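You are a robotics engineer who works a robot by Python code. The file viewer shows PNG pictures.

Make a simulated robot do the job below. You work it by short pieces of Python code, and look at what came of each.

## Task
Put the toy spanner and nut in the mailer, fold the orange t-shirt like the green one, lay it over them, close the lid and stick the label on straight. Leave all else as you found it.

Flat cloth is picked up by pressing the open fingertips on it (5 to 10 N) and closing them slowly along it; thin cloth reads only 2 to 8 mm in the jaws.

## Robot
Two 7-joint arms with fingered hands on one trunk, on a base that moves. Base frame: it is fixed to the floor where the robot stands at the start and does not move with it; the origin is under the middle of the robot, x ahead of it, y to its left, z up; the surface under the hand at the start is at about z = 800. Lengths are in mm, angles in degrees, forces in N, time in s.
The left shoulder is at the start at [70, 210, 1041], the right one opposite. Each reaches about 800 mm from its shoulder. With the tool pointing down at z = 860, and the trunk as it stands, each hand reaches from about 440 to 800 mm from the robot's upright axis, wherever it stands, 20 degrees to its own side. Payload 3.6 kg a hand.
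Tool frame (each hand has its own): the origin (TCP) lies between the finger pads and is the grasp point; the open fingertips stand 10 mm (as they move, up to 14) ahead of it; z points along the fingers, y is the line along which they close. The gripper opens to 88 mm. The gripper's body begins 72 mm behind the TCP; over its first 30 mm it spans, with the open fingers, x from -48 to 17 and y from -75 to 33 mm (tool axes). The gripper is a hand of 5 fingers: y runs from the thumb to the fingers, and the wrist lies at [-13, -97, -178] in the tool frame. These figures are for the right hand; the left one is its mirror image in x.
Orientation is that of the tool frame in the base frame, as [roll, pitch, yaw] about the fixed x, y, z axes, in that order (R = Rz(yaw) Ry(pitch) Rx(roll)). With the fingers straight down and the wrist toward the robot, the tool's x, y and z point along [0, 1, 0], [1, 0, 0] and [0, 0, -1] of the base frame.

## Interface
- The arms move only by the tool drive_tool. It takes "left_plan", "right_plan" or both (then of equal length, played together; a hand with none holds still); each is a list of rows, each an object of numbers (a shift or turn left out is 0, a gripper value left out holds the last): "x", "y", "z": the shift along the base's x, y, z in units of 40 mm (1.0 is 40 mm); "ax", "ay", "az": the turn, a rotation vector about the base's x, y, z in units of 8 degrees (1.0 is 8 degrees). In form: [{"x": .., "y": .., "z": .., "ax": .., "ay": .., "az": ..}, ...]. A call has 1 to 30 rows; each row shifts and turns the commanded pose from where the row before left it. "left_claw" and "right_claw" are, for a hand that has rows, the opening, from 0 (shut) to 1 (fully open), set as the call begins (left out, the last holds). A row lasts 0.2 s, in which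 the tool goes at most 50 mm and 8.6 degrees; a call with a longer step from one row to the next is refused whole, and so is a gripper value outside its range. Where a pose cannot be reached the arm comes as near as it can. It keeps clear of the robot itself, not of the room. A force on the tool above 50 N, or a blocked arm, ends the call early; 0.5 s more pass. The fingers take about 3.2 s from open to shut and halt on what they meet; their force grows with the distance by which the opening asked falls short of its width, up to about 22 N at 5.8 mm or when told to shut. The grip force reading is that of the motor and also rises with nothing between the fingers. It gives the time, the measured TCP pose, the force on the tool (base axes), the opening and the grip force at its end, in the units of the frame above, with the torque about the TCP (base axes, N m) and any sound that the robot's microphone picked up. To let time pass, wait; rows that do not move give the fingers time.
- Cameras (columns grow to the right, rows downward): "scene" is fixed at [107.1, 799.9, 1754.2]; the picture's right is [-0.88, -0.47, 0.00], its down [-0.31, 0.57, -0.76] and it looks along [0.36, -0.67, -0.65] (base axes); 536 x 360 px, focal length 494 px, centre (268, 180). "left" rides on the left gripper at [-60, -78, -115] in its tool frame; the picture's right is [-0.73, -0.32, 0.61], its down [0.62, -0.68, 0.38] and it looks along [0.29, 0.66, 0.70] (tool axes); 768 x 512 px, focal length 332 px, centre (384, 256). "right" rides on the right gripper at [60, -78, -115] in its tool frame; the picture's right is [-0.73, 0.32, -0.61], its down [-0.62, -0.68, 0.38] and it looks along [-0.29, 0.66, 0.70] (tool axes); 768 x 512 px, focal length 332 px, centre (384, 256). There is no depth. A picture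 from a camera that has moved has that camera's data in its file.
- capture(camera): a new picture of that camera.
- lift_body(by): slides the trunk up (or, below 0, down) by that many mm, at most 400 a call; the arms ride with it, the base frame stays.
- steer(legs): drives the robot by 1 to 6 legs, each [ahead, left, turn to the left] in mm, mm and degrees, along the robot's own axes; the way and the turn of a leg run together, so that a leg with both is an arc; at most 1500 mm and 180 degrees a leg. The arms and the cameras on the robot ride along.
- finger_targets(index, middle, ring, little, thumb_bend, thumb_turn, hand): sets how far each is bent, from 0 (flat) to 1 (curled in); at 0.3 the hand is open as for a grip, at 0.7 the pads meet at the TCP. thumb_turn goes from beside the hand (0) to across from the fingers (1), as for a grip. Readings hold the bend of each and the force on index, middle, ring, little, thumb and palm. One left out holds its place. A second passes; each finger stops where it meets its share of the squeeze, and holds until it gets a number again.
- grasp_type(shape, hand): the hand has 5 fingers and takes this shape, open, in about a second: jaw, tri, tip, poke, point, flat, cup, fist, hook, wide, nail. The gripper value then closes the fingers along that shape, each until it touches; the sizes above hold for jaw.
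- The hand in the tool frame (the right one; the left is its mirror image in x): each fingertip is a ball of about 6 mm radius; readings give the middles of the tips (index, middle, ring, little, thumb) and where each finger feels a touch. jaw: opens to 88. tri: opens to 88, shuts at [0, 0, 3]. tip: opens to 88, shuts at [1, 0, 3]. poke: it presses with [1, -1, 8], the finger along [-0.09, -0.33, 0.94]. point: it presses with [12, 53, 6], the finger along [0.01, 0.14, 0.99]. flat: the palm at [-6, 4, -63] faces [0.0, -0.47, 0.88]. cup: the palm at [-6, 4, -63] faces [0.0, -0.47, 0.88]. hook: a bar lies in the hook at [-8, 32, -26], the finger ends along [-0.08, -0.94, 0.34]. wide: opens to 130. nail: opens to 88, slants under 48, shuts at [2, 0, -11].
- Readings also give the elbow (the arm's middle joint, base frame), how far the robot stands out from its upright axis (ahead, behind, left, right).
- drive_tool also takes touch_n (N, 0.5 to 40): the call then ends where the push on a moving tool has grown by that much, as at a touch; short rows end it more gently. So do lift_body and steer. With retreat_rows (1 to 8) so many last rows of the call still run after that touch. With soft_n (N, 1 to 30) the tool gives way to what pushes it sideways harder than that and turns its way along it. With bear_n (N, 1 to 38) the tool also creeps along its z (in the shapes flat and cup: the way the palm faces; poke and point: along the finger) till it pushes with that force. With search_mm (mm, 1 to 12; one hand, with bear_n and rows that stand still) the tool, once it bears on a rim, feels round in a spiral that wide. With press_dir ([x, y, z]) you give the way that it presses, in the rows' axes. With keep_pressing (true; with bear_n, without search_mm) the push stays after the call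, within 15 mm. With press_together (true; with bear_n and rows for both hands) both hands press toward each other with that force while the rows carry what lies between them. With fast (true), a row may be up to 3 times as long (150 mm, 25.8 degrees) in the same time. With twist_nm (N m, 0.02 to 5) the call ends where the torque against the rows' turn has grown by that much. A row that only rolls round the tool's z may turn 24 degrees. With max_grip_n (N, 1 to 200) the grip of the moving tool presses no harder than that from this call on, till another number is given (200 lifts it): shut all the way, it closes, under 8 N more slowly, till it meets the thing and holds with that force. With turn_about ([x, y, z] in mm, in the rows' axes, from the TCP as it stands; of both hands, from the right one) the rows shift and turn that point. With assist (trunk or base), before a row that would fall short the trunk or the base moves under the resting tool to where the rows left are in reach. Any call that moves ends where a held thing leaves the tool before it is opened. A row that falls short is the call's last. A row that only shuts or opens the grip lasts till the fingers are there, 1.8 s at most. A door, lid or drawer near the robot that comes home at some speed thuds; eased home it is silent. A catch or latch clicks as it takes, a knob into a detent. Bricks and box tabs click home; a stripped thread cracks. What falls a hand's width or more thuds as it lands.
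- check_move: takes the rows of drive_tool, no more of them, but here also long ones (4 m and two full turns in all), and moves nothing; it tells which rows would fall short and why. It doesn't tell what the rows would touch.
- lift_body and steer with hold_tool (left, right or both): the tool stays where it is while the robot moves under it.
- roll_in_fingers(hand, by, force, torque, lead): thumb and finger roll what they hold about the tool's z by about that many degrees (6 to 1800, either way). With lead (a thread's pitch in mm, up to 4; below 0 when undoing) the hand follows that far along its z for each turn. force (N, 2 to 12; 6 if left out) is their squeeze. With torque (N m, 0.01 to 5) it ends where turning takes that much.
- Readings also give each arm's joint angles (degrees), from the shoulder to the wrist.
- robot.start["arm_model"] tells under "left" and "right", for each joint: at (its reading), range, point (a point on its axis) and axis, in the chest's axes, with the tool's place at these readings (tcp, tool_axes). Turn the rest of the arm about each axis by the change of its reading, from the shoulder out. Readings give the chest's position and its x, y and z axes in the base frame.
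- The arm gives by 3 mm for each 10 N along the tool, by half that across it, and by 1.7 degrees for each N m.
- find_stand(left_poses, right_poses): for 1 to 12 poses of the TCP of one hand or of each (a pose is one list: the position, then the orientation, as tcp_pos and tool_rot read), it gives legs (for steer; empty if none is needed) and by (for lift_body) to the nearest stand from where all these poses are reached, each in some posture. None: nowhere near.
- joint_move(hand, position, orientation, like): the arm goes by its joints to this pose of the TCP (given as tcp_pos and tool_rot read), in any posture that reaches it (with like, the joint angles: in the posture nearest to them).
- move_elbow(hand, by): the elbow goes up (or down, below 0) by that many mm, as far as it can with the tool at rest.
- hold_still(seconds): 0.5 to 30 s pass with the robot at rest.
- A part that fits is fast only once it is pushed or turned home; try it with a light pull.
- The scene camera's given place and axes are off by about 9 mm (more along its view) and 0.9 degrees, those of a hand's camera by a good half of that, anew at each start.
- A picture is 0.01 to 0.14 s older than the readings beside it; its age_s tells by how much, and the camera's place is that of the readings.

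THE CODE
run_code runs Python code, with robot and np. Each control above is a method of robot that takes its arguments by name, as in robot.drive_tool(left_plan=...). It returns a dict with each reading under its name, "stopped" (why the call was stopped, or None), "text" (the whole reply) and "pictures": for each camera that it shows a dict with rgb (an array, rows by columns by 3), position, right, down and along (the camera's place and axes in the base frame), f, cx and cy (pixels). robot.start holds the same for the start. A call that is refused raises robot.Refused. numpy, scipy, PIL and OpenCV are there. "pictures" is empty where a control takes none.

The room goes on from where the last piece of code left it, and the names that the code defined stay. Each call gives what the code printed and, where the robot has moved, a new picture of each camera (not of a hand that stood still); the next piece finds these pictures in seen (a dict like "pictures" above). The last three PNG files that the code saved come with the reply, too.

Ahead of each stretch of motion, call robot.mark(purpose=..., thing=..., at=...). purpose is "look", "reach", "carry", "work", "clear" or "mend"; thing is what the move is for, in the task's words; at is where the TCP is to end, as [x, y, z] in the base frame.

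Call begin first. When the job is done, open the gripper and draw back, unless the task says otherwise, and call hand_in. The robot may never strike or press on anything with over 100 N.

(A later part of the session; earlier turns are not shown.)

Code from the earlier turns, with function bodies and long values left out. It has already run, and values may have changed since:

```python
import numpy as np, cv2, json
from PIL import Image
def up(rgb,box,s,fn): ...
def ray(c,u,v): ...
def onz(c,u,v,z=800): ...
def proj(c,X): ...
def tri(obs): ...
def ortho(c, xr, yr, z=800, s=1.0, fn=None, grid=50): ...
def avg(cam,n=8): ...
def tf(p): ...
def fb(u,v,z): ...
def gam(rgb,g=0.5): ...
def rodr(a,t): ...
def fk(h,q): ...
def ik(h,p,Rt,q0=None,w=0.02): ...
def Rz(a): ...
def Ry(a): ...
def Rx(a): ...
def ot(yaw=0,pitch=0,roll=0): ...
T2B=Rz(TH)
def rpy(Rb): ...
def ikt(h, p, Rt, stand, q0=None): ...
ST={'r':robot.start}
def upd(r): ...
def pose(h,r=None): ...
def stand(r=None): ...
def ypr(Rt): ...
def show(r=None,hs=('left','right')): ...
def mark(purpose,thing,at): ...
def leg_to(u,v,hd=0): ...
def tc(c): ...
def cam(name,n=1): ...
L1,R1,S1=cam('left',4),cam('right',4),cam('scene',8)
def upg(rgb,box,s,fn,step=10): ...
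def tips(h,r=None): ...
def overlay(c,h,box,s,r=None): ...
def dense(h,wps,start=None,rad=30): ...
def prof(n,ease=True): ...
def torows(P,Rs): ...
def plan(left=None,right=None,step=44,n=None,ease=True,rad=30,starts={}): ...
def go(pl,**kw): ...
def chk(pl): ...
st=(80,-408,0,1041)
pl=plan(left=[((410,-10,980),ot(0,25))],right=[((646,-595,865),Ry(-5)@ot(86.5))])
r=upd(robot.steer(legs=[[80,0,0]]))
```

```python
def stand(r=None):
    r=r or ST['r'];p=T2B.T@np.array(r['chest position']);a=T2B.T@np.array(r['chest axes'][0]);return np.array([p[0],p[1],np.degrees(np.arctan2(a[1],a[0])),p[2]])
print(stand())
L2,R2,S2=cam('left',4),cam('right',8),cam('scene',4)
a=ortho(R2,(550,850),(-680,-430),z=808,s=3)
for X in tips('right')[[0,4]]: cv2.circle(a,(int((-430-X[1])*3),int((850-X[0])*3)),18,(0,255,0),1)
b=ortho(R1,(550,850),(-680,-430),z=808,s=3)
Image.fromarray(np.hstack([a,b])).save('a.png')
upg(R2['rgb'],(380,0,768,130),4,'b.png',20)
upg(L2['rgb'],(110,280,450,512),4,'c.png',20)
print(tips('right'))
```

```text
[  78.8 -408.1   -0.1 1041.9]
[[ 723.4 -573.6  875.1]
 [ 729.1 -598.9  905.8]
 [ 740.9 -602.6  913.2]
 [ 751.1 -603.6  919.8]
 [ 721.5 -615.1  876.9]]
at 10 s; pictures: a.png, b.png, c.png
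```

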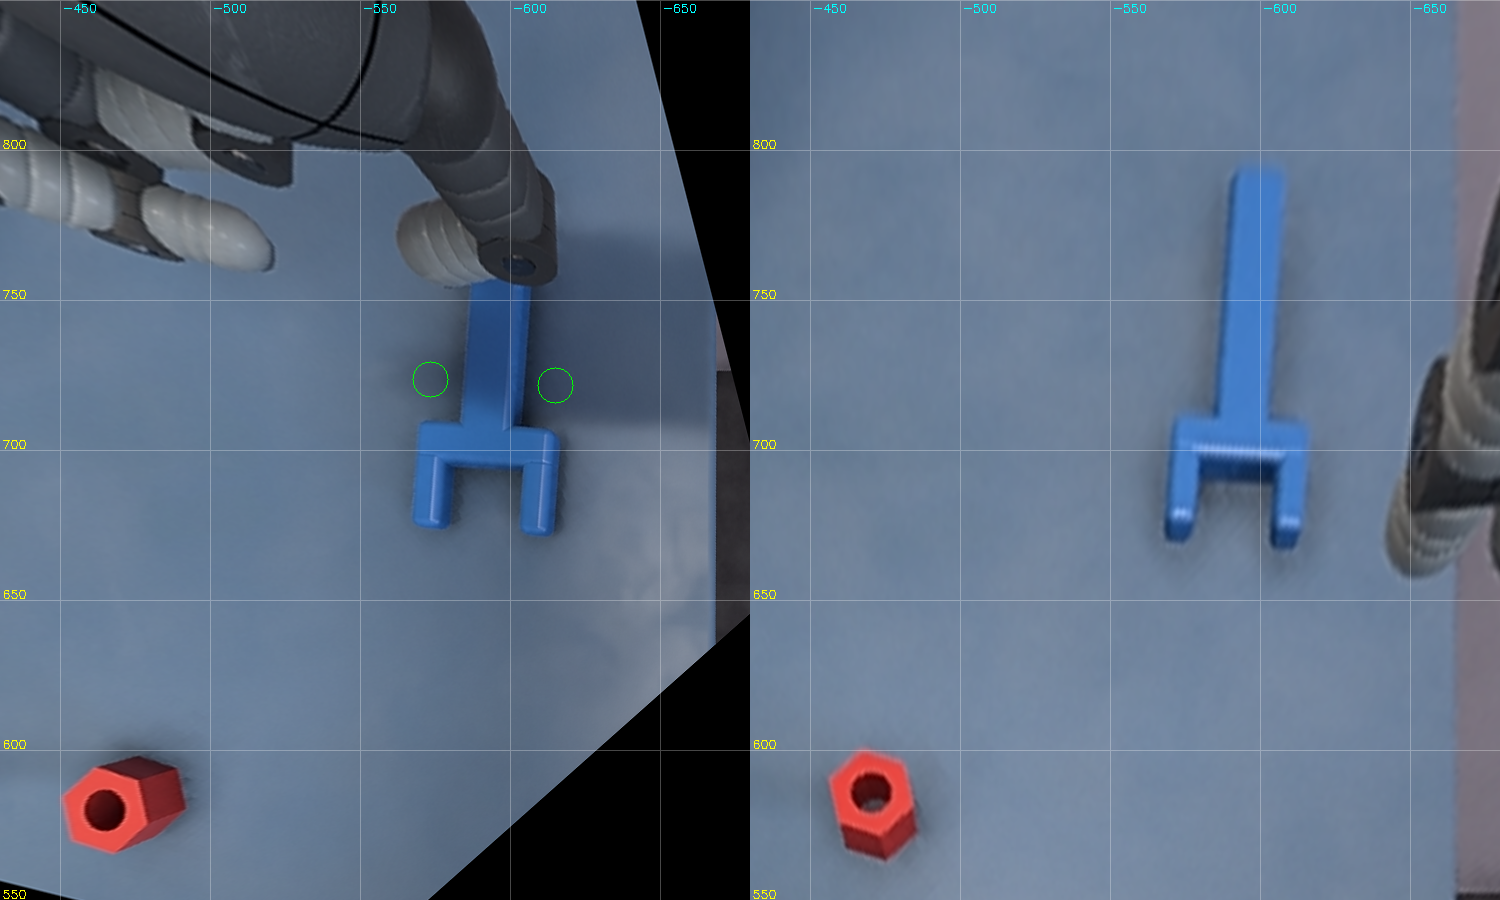

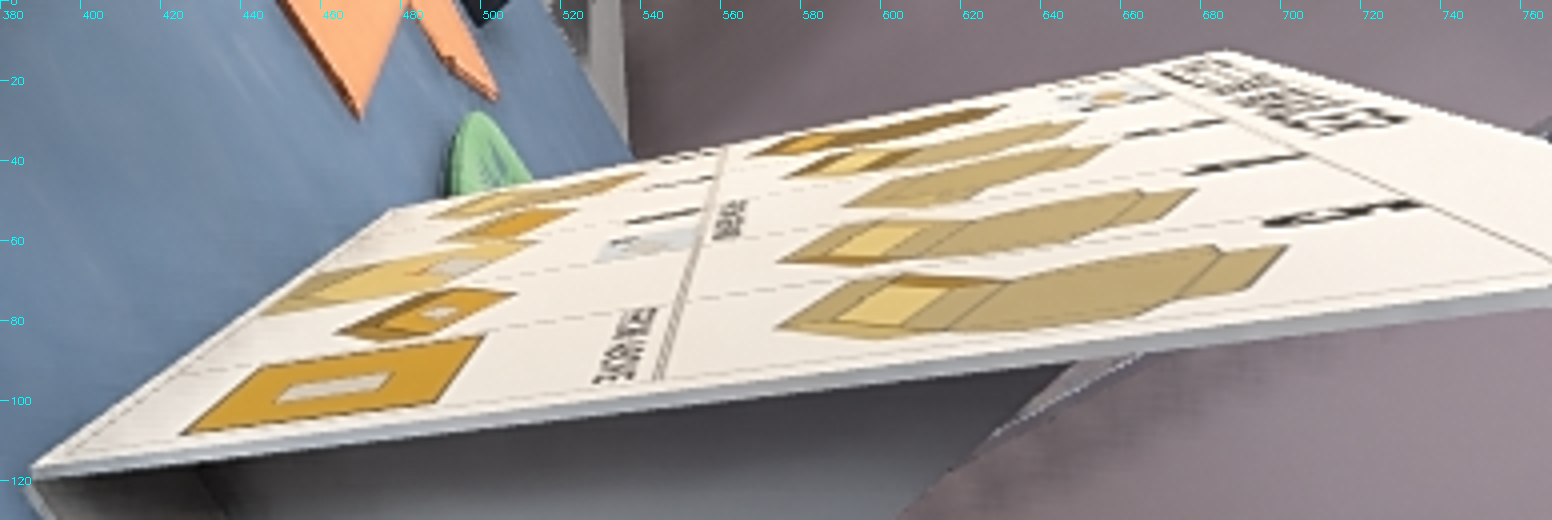

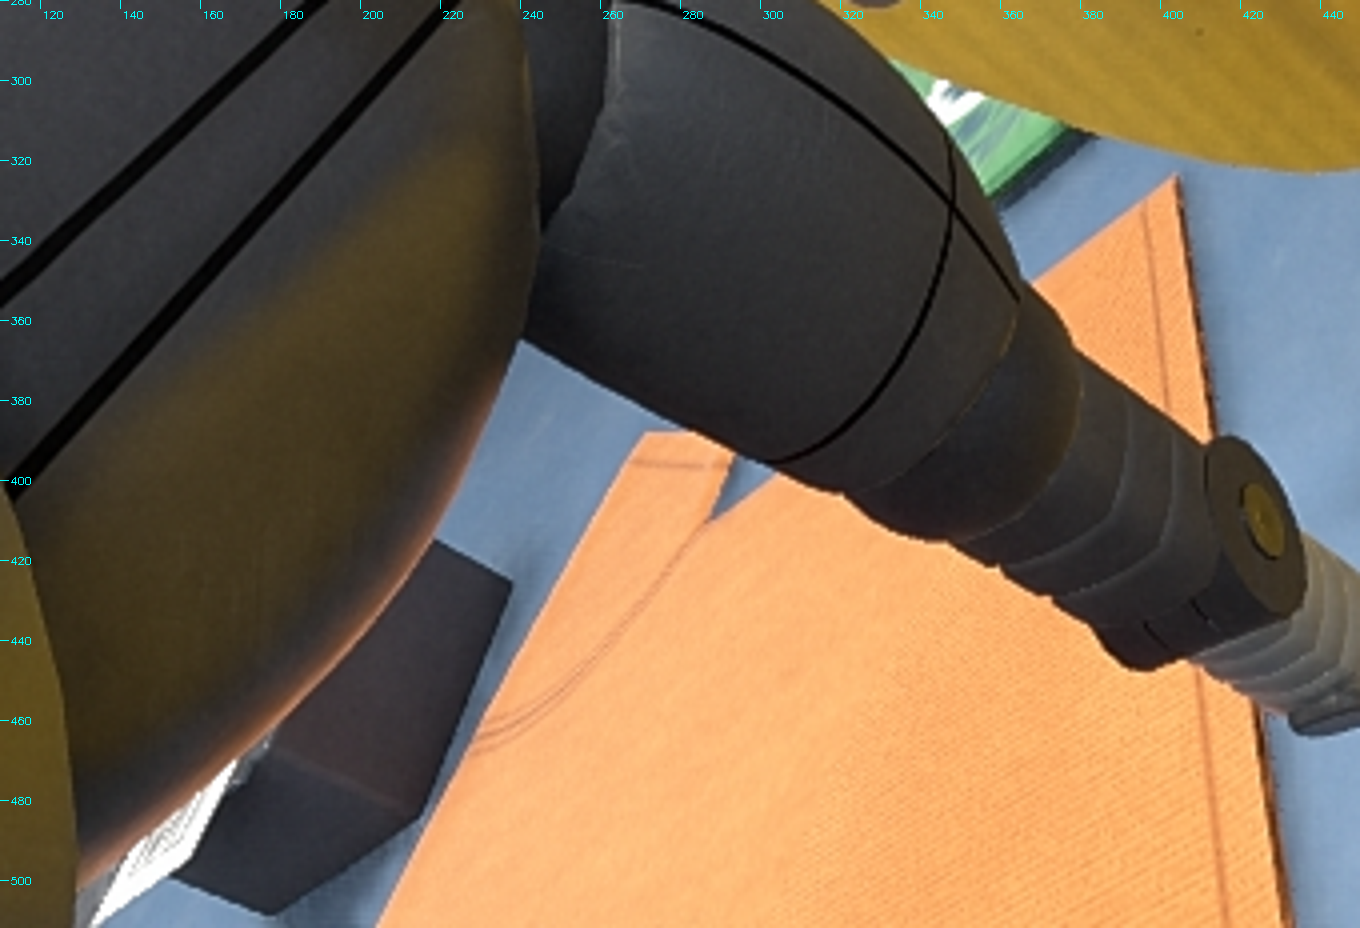

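```python
def still(n): return [dict(x=0.) for _ in range(n)]
mark('reach','toy spanner',(728.5,-594.8,796))
r=go(plan(right=[((728.5,-594.8,803),Ry(-4)@ot(86.5))],step=25))
r=go(dict(right_plan=still(5)),bear_n=3)
print(tips('right')[[0,4]])
```

```text
t 11.6 stopped: None stand [  79.2 -408.    -0.1 1041.9] []
  right [ 728.4 -595.2  802.6] ypr [86.4  0.2 -4. ] F [1.3 0.2 1.3] w 28.8 gf 0.1 nail ff [0.0, 0.0, 0.1, 0.0, 0.0, 0.2] q [ 85.  27. -94.  40. 128. -71. -83.] el [ 431.7 -731.8 1017. ]
  >> ["right joints allow a turn about the tool's z of: [50.0, -10.0]"]
t 12.7 stopped: None stand [  79.2 -408.    -0.1 1041.9] []
  right [ 728.3 -595.6  801.7] ypr [86.4  0.2 -4. ] F [1.2 0.7 1. ] w 28.8 gf 0.0 nail ff [0.1, 0.0, 0.0, 0.0, 0.0, 0.0] q [ 85.  27. -94.  40. 128. -71. -83.] el [ 431.7 -731.8 1016. ]
  >> ["right joints allow a turn about the tool's z of: [50.0, -10.0]"]
[[ 727.4 -574.6  811.4]
 [ 725.5 -616.   813.5]]
at 13 s; pictures: scene, right
```

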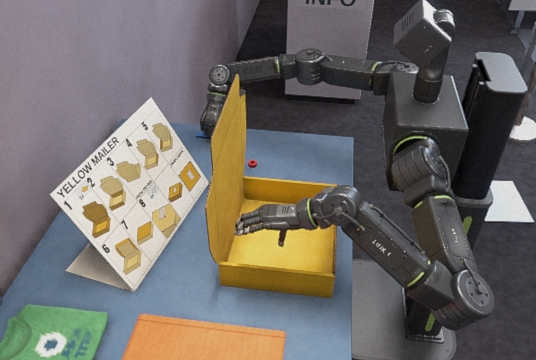

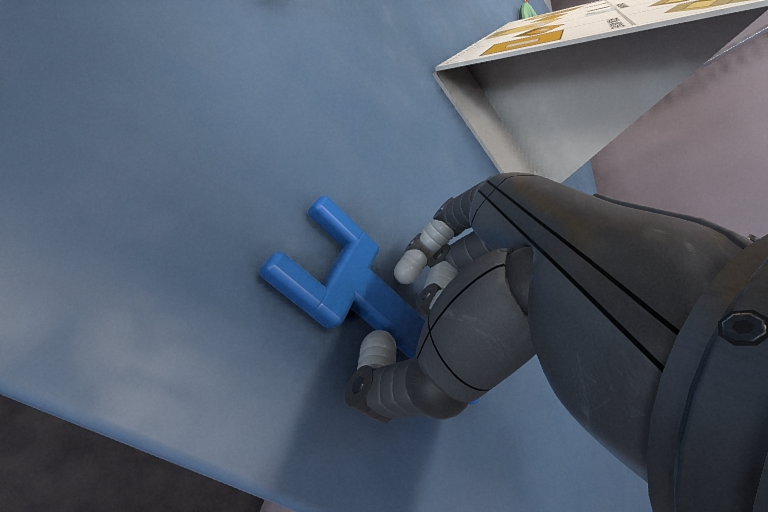

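```python
print('\n'.join(l for l in r['text'].split('\n') if not l.startswith('left')))
R3=cam('right',4)
Image.fromarray(overlay(R3,'right',(240,180,480,440),4)).save('a.png')
ims=[np.hstack([ortho(c,(660,730),(-625,-560),z=z,s=6,grid=10) for c in (R1,R2,R3)]) for z in (804,810)]
Image.fromarray(np.vstack(ims)).save('b.png')
```

```text
time: 12.7
right_tcp_pos: [888.1, -310.6, 801.7]
right_tool_rot: [179.8, 4.0, -163.6]
right_contact_force: [0.9, 1.1, 1.0]
right_mean force: [1.17, 0.82, 1.31]
right_ft_torque: [-0.25, 0.05, 0.12]
right_grip_width: 28.8
right_finger_force: 0.0
right_shape: nail
right_bend: [0.67, 0.93, 0.95, 0.96, 0.5, 1.0]
right_finger forces: [0.1, 0.0, 0.0, 0.0, 0.0, 0.0]
right_fingertips: [[1.5, 21.0, -9.8], [-8.4, -3.7, -39.9], [-21.1, -6.6, -46.3], [-31.8, -6.9, -51.9], [0.7, -20.5, -11.9]]
right_joint angles: [85.2, 26.8, -93.8, 40.1, 128.4, -70.9, -83.1]
right_elbow: [656.0, -540.0, 1016.0]
right joints allow a turn about the tool's z of: [50.0, -10.0]
trunk travel left (down, up): [-578.0, 362.0]
robot x, y, heading: [207.2, -362.3, 19.9]
stands out: [700.0, 270.0, 570.0, 380.0]
chest position: [214.0, -356.3, 1041.9]
chest axes: [[0.9402, 0.3406, -0.0024], [-0.3406, 0.9402, -0.0008], [0.002, 0.0015, 1.0]]
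at 13 s; pictures: a.png, b.png
```

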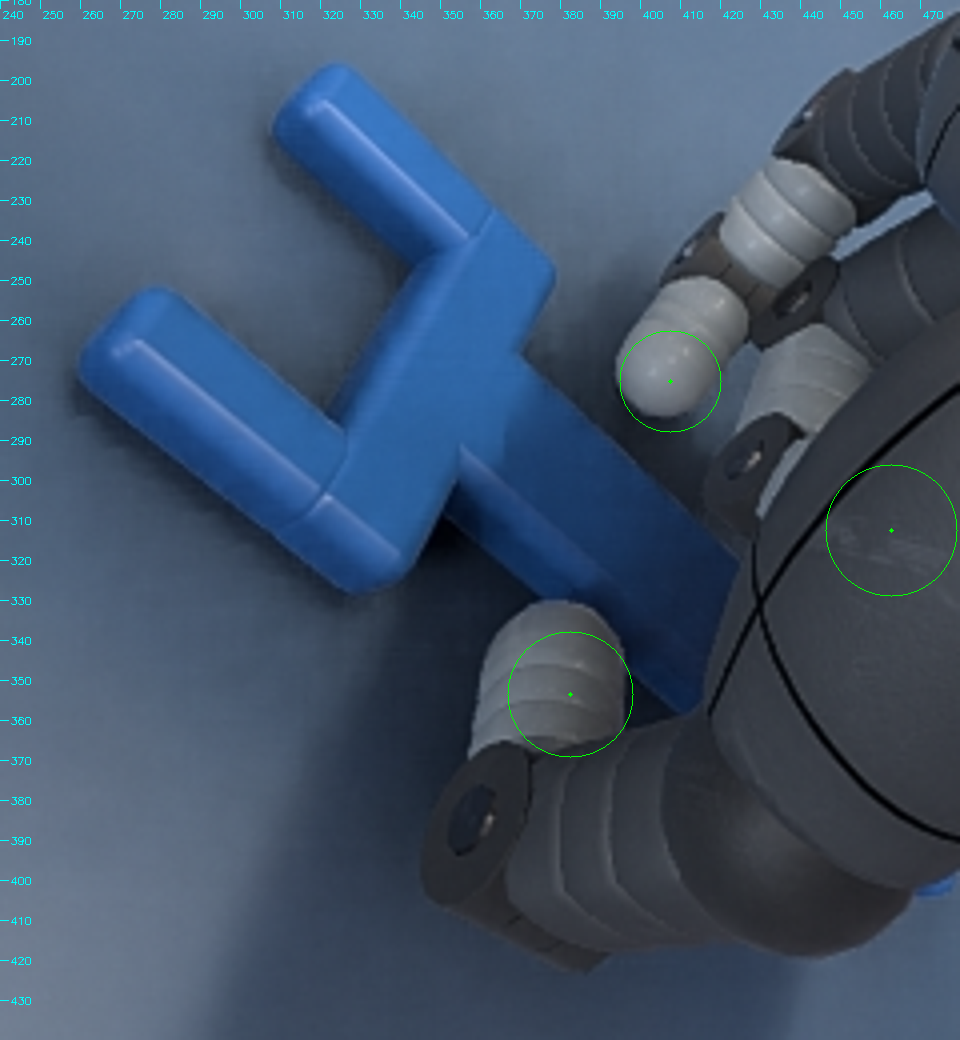

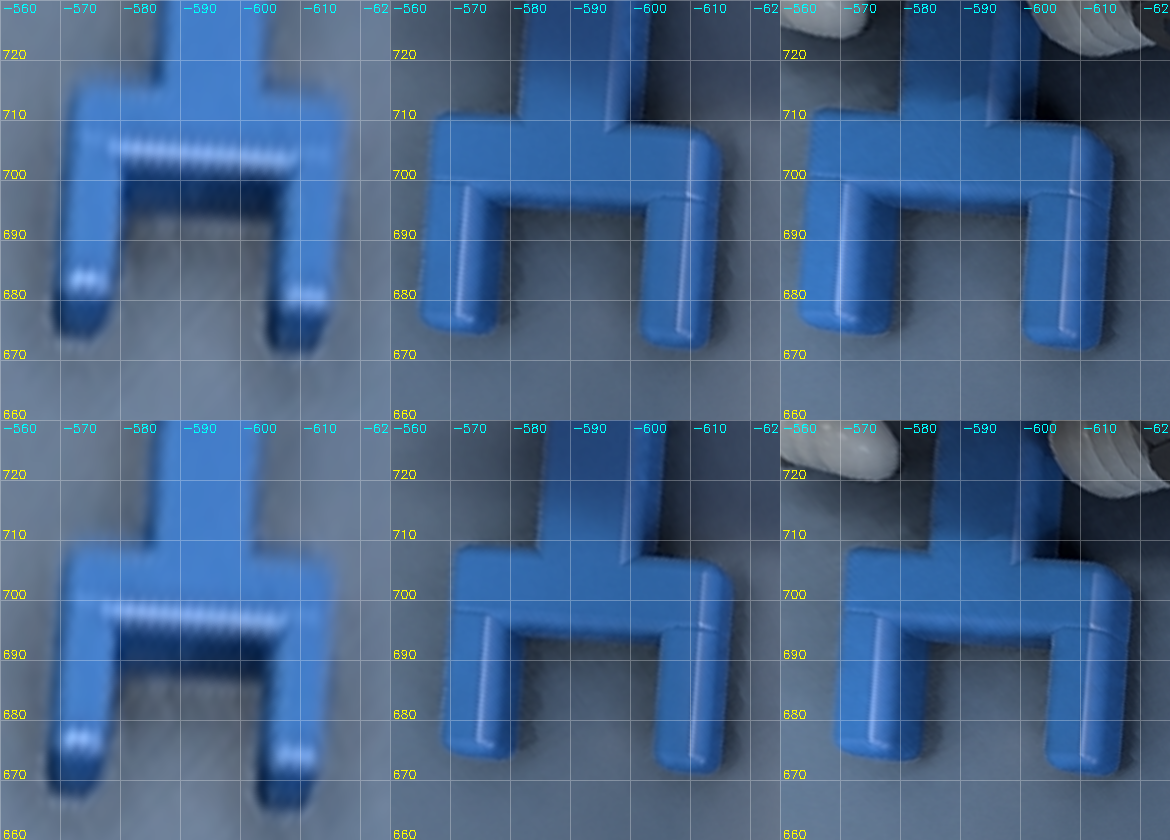

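```python
def dz(d,n): return [dict(z=d/40/n) for _ in range(n)]
r=go(dict(right_plan=dz(-9,4)),touch_n=3)
print(tips('right')[[0,4]])
if r['stopped']:
    r=go(dict(right_plan=still(7)),right_claw=0,max_grip_n=6,bear_n=3)
    print(tips('right')[[0,4]])
```

```text
t 14.2 stopped: stopped in row 4 (right hand): the force on the tool changed by as much as was asked; the commanded pose now lies on the row's line, as far along as the tool got stand [  79.  -408.    -0.1 1041.8] []
  right [ 728.3 -595.2  796.2] ypr [86.5  0.2 -3.9] F [-1.  -0.8  1.8] w 28.8 gf 0.0 nail ff [1.4, 0.0, 0.0, 0.1, 0.0, 0.0] q [ 84.  26. -93.  39. 128. -71. -84.] el [ 432.4 -729.9 1013. ]
  >> ["right joints allow a turn about the tool's z of: [50.0, -10.0]", "stopped in row 4 (right hand): the force on the tool changed by as much as was asked; the commanded pose now lies on the row's line, as far along as the tool got"]
[[ 727.8 -575.6  806.9]
 [ 725.5 -615.6  808. ]]
t 17.4 stopped: None stand [  78.8 -407.8   -0.1 1041.9] []
  right [ 728.3 -595.1  795.7] ypr [86.5  0.2 -3.9] F [-0.6 -0.5  2.2] w 14.3 gf 5.6 nail ff [6.5, 0.0, 0.1, 0.1, 5.2, 0.0] q [ 84.  26. -93.  39. 128. -71. -84.] el [ 432.8 -729.  1012. ]
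  >> ["right joints allow a turn about the tool's z of: [50.0, -10.0]"]
[[ 725.2 -583.7  805.8]
 [ 725.1 -610.1  807.5]]
at 17 s; pictures: scene, right
```

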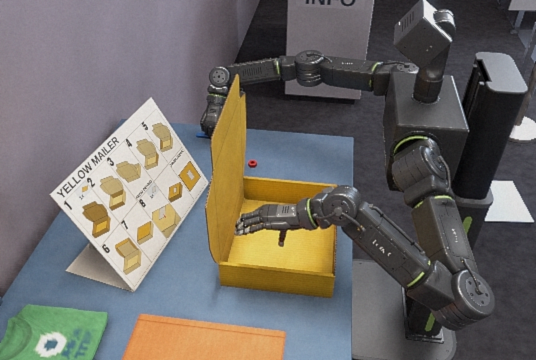

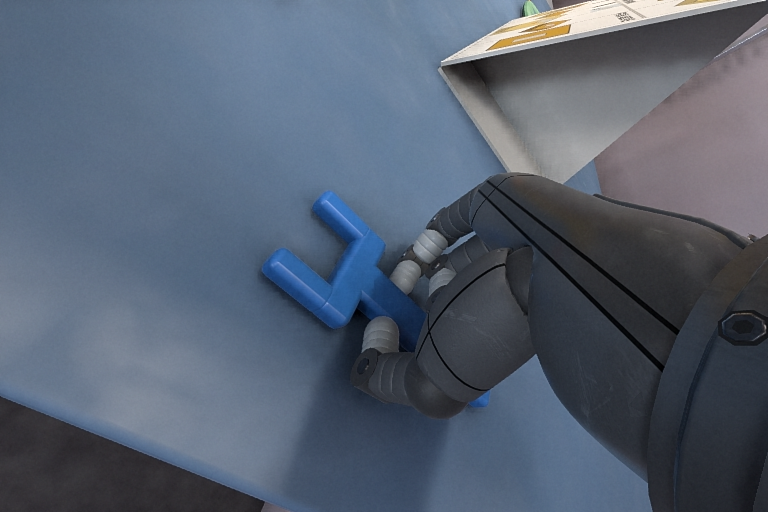

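```python
mark('carry','toy spanner',(450,-190,799))
o1=Ry(-4)@ot(86.5);o2=Rz(-21.5)@o1
pl1=dict(right_plan=dz(24,3))
p,_=pose('right')
pl2=plan(right=[((690,-590,870),o1),((480,-480,915),Rz(-15)@o1),((450,-200,915),o2),((450,-190,880),o2),((450,-190,812),o2)],starts={'right':(p+[0,0,24],_)},step=42,rad=35)
pl=dict(right_plan=pl1['right_plan']+pl2['right_plan']);print(len(pl['right_plan']));print(ST['ps']['right'][0])
c=chk(pl)
if 'every row' in c['text']: r=go(pl)
```

```text
22
[[ 728.3 -595.1  819.7]
 [ 719.8 -594.   830.8]
 [ 701.1 -590.8  853.6]
 [ 671.4 -579.9  873. ]
 [ 636.9 -562.2  881.4]
 [ 601.9 -543.9  888.9]
 [ 567.  -525.5  896.4]
 [ 532.  -507.2  903.9]
 [ 498.4 -488.   911. ]
 [ 479.  -458.7  914.7]
 [ 473.5 -419.6  915. ]
 [ 469.3 -379.7  915. ]
 [ 465.  -339.8  915. ]
 [ 460.7 -299.8  915. ]
 [ 456.4 -259.9  915. ]
 [ 452.3 -221.2  913.4]
 [ 450.2 -196.4  894. ]
 [ 450.  -190.3  856.1]
 [ 450.  -190.   826.1]
 [ 450.  -190.   812. ]]
check: ['every row is in reach']
t 22.4 stopped: None stand [  78.7 -406.6   -0.1 1044.2] []
  right [ 449.3 -189.5  810.6] ypr [65.1  0.4 -4.2] F [-0.  -0.4  0.2] w 13.9 gf 6.1 nail ff [4.7, 0.0, 0.0, 0.0, 4.7, 0.0] q [ 84.  -4. -95. 100.  54. -61.  46.] el [ 448.5 -568.7 1011. ]
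  >> ["right joints allow a turn about the tool's z of: [50.0, -90.0]"]
at 22 s; pictures: scene, right
```

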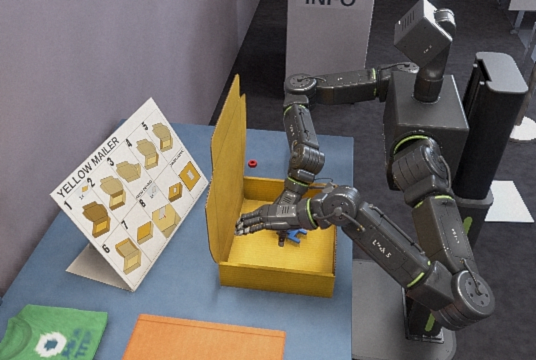

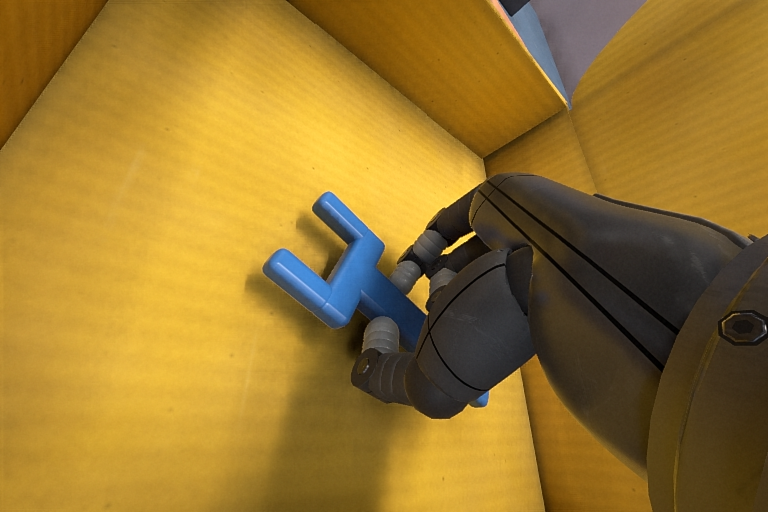

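```python
r=go(dict(right_plan=dz(-11,3)),touch_n=3)
mark('clear','toy spanner',(450,-190,880))
r=go(dict(right_plan=still(1)),right_claw=0.42)
mark('reach','nut',(582,-470.4,835))
on=ot(43)
pl=plan(right=[((450,-192,915),ot(60)),((490,-450,915),on),((580.5,-471,885),on),((580.5,-471,832),on)],rad=35)
print(ST['ps']['right'][0]);c=chk(pl)
if 'every row' in c['text']: r=go(pl)
R4=cam('right',4)
a=ortho(R4,(540,630),(-515,-425),z=812.5,s=8,grid=10)
for X in tips('right')[[0,4]]: cv2.circle(a,(int((-425-X[1])*8),int((630-X[0])*8)),48,(0,255,0),1)
Image.fromarray(a).save('a.png');print(tips('right')[[0,4]])
```

```text
t 23.5 stopped: None stand [  78.8 -406.7   -0.1 1042.3] []
  right [ 449.4 -189.7  799.7] ypr [65.   0.3 -4.2] F [-0.4 -0.1 -0.4] w 13.9 gf 6.3 nail ff [4.7, 0.1, 0.0, 0.0, 4.7, 0.0] q [ 80.  -4. -93.  99.  51. -63.  44.] el [ 446.  -569.9  988. ]
  >> ["right joints allow a turn about the tool's z of: [50.0, -90.0]"]
t 25.2 stopped: None stand [  78.6 -406.7   -0.1 1042.3] []
  right [ 449.4 -189.5  799.7] ypr [65.1  0.4 -4.2] F [ 0.  -0.5 -0.5] w 36.9 gf 0.2 nail ff [0.1, 0.0, 0.0, 0.0, 0.1, 0.1] q [ 80.  -4. -93.  99.  51. -63.  44.] el [ 446.  -569.9  988. ]
  >> ["right joints allow a turn about the tool's z of: [50.0, -90.0]"]
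[[ 449.4 -189.5  799.7]
 [ 449.5 -189.9  814.8]
 [ 449.6 -190.5  847.2]
 [ 450.  -192.2  889.6]
 [ 453.1 -212.2  913.1]
 [ 459.5 -253.1  915. ]
 [ 466.1 -295.8  915. ]
 [ 472.7 -338.4  915. ]
 [ 479.3 -381.1  915. ]
 [ 486.3 -423.4  914.8]
 [ 507.3 -451.7  909.1]
 [ 545.5 -462.9  896.6]
 [ 574.7 -469.7  875.2]
 [ 580.5 -471.   847.1]
 [ 580.5 -471.   832. ]]
check: ['every row is in reach']
t 28.6 stopped: None stand [  78.7 -408.    -0.1 1041.6] []
  right [ 580.3 -472.   832.5] ypr [43.  -0.   0.2] F [-0.9  0.1 -0.1] w 36.9 gf 0.0 nail ff [0.1, 0.0, 0.0, 0.0, 0.0, 0.1] q [ 87.  44. -92. 113.  67. -54.  33.] el [ 387.2 -810.3 1029. ]
  >> ["right joints allow a turn about the tool's z of: [130.0, -100.0]"]
[[ 598.  -454.1  842.7]
 [ 561.6 -488.5  843.3]]
at 29 s; pictures: scene, right, a.png
```

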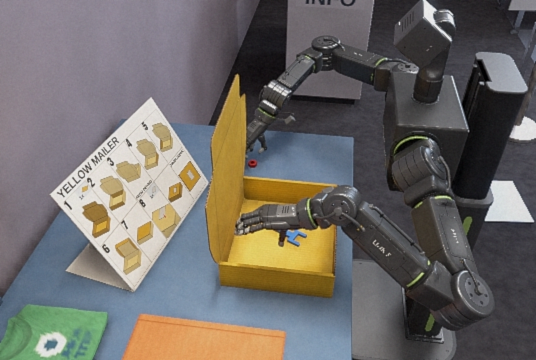

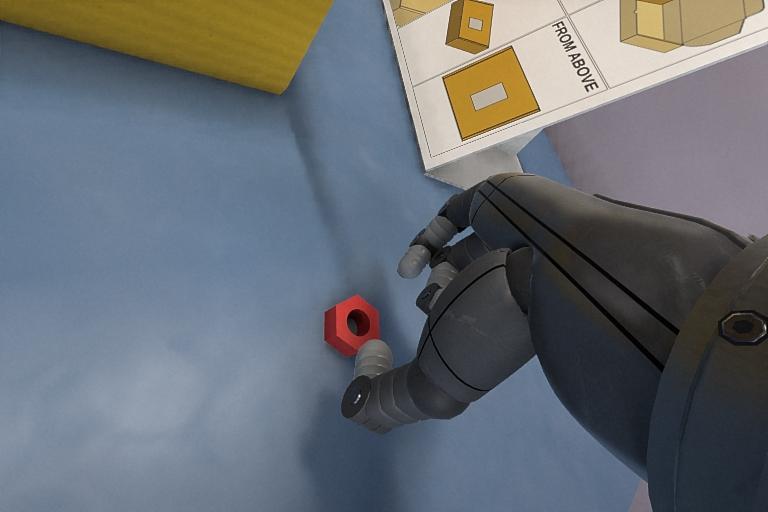

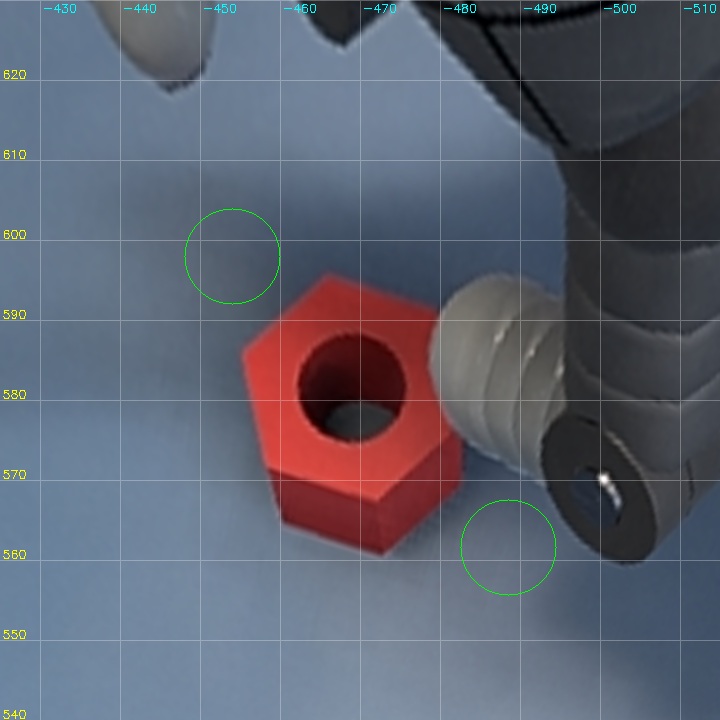

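```python
mark('reach','nut',(582,-470,797))
r=go(plan(right=[((582,-470.2,797.3),on)],step=14))
r=go(dict(right_plan=still(1)),right_claw=0,max_grip_n=7)
if r['right_finger_force']<3: r=go(dict(right_plan=still(3)))
print(tips('right')[[0,4]])
if 18<r['right_grip_width']<28:
    mark('carry','nut',(460,-128,801))
    p,o=pose('right')
    pl2=plan(right=[((540,-470,885),o),((480,-430,912),ot(50)),((460,-150,912),ot(60)),((460,-128,880),ot(60)),((460,-128,808),ot(60))],starts={'right':(p+[0,0,16],o)},step=42,rad=35)
    pl=dict(right_plan=dz(16,2)+pl2['right_plan']);c=chk(pl)
    if 'every row' in c['text']: r=go(pl)
```

```text
t 29.8 stopped: None stand [  78.7 -407.9   -0.1 1041.6] []
  right [ 581.9 -469.5  796.8] ypr [43.  -0.   0.3] F [-0.8 -0.1 -0.4] w 36.9 gf 0.1 nail ff [0.0, 0.1, 0.0, 0.1, 0.0, 0.0] q [ 83.  43. -94. 112.  62. -52.  34.] el [ 388.6 -806.5 1010. ]
  >> ["right joints allow a turn about the tool's z of: [140.0, -100.0]"]
t 31.5 stopped: None stand [  78.7 -407.9   -0.1 1041.6] []
  right [ 582.  -469.6  796.7] ypr [43.  -0.   0.2] F [-0.7 -0.2 -0.4] w 19.8 gf 7.6 nail ff [7.8, 0.1, 0.1, 0.0, 7.8, 0.0] q [ 83.  43. -94. 112.  62. -52.  34.] el [ 388.6 -806.5 1010. ]
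  >> ["right joints allow a turn about the tool's z of: [140.0, -100.0]"]
[[ 591.4 -458.   807.5]
 [ 567.1 -480.3  807.8]]
check: ['every row is in reach']
t 35.5 stopped: None stand [  78.6 -406.5   -0.1 1044. ] []
  right [ 459.8 -127.9  808.4] ypr [60.  -0.1 -0.3] F [-0.8 -0.5 -1. ] w 19.5 gf 6.8 nail ff [7.6, 0.1, 0.0, 0.0, 7.7, 0.1] q [ 81. -15. -92.  83.  56. -61.  45.] el [ 432.1 -511.6  998. ]
  >> ["right joints allow a turn about the tool's z of: [30.0, -60.0]"]
at 36 s; pictures: scene, right
```

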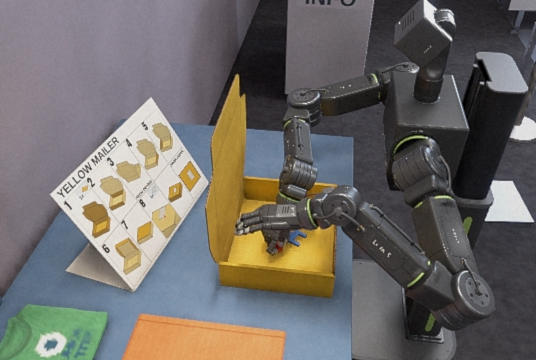

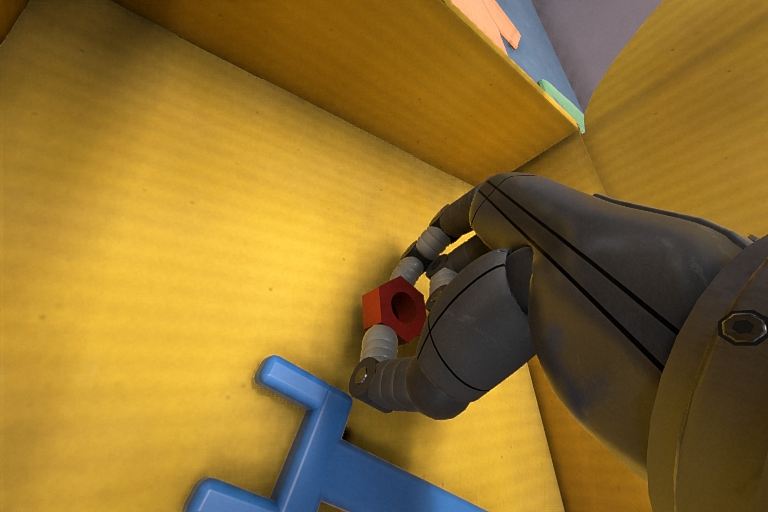

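```python
r=go(dict(right_plan=dz(-7.5,2)),touch_n=3)
mark('clear','nut',(490,-600,990))
r=go(dict(right_plan=still(1)),right_claw=0.40)
pl=plan(right=[((460,-132,925),ot(58)),((495,-600,990),ot(0,10))],rad=50);c=chk(pl)
if 'every row' in c['text']:
    r=go(pl)
    S3=cam('scene',4);R5=cam('right',2)
    upg(S3['rgb'],(200,150,360,310),6,'a.png')
```

```text
t 36.7 stopped: stopped in row 2 (right hand): the force on the tool changed by as much as was asked; the commanded pose now lies on the row's line, as far along as the tool got stand [  78.6 -406.4   -0.1 1043.9] []
  right [ 459.8 -128.2  803.4] ypr [60.  -0.3 -0.3] F [-0.6  0.4  1.2] w 19.5 gf 7.3 nail ff [7.8, 0.1, 0.0, 0.1, 8.8, 0.1] q [ 80. -15. -93.  82.  56. -61.  45.] el [ 431.1 -511.3  995. ]
  >> ["right joints allow a turn about the tool's z of: [30.0, -60.0]", "stopped in row 2 (right hand): the force on the tool changed by as much as was asked; the commanded pose now lies on the row's line, as far along as the tool got"]
t 38.2 stopped: None stand [  78.6 -406.4   -0.1 1044. ] []
  right [ 459.8 -128.3  803.3] ypr [60.  -0.1 -0.3] F [-0.3  0.1  0.5] w 36.3 gf 0.1 nail ff [0.1, 0.1, 0.0, 0.0, 0.1, 0.0] q [ 80. -15. -93.  83.  55. -60.  45.] el [ 430.8 -512.2  994. ]
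  >> ["right joints allow a turn about the tool's z of: [30.0, -60.0]"]
check: ['every row is in reach']
t 42.0 stopped: None stand [  78.1 -408.4   -0.1 1044. ] []
  right [ 495.4 -599.8  990.5] ypr [ 0.1 10.   0.2] F [-1.  -0.5 -0.2] w 36.0 gf 0.0 nail ff [0.1, 0.0, 0.1, 0.0, 0.0, 0.0] q [ 141.   64. -118.  143.   71.  -74.   81.] el [ 256.1 -883.9 1158. ]
  >> ["right joints allow a turn about the tool's z of: [90.0, -140.0]"]
at 42 s; pictures: scene, right, a.png
```

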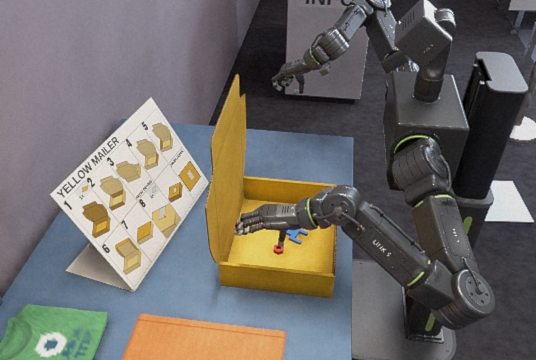

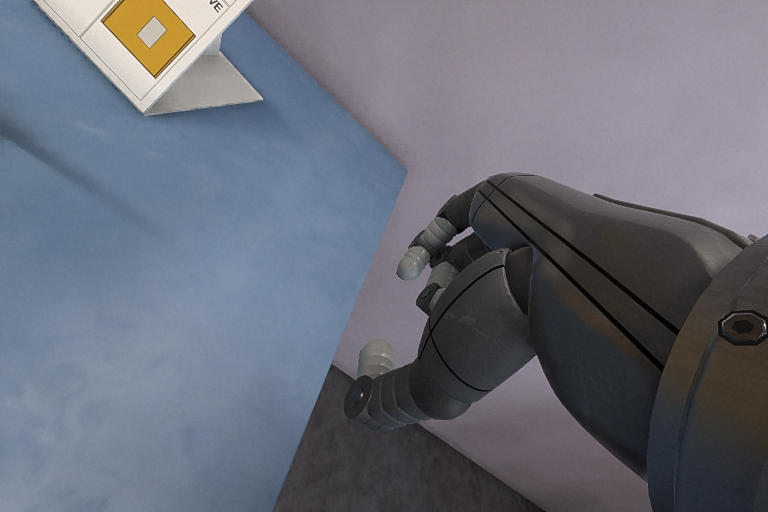

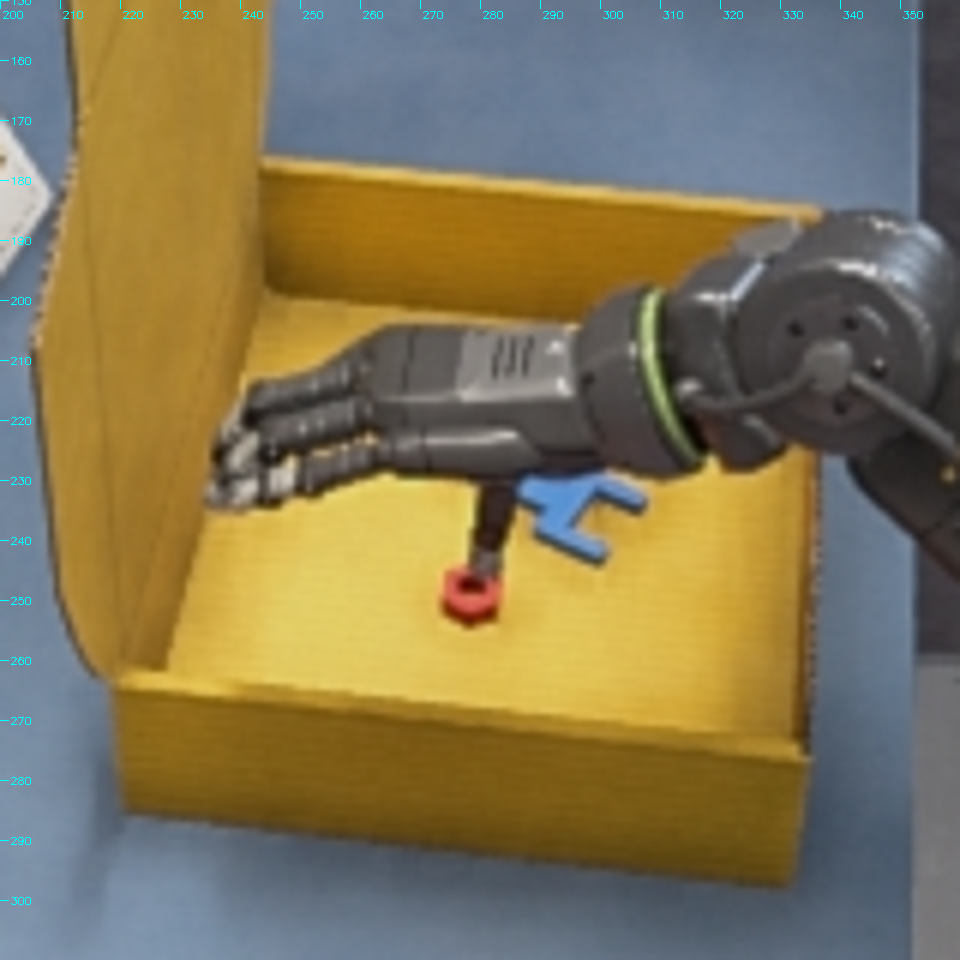

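```python
mark('reach','orange t-shirt',(405,90,1100))
upd(robot.lift_body(by=110))
r=upd(robot.steer(legs=[leg_to(-10,280,0)]));show()
L6,R6,S6=cam('left',4),cam('right',4),cam('scene',4)
ortho(R6,(230,1120),(-50,850),z=803,s=1.3,fn='a.png');ortho(L6,(230,1120),(-50,850),z=803,s=1.3,fn='b.png')
```

```text
t 47.5 stopped: None stand [  -9.7  284.6   -0.1 1154.6] []
  left [ 399.4  681.4 1091. ] ypr [-0.2 25.  -0.1] F [0.6 0.2 0. ] w 87.7 gf 0.1 jaw ff [0.0, 0.0, 0.0, 0.1, 0.0, 0.0] q [ 134.  115. -109.  137.   68.  -61.   27.] el [  -6.8  782.5 1076. ]
  right [ 407.7   91.6 1100.9] ypr [ 0.1 10.   0. ] F [-1.1 -0.3 -0.8] w 36.0 gf 0.1 nail ff [0.1, 0.0, 0.0, 0.2, 0.1, 0.1] q [ 142.   64. -118.  143.   71.  -74.   81.] el [ 166.8 -193.7 1269. ]
at 48 s; pictures: scene, right, left, a.png, b.png
```

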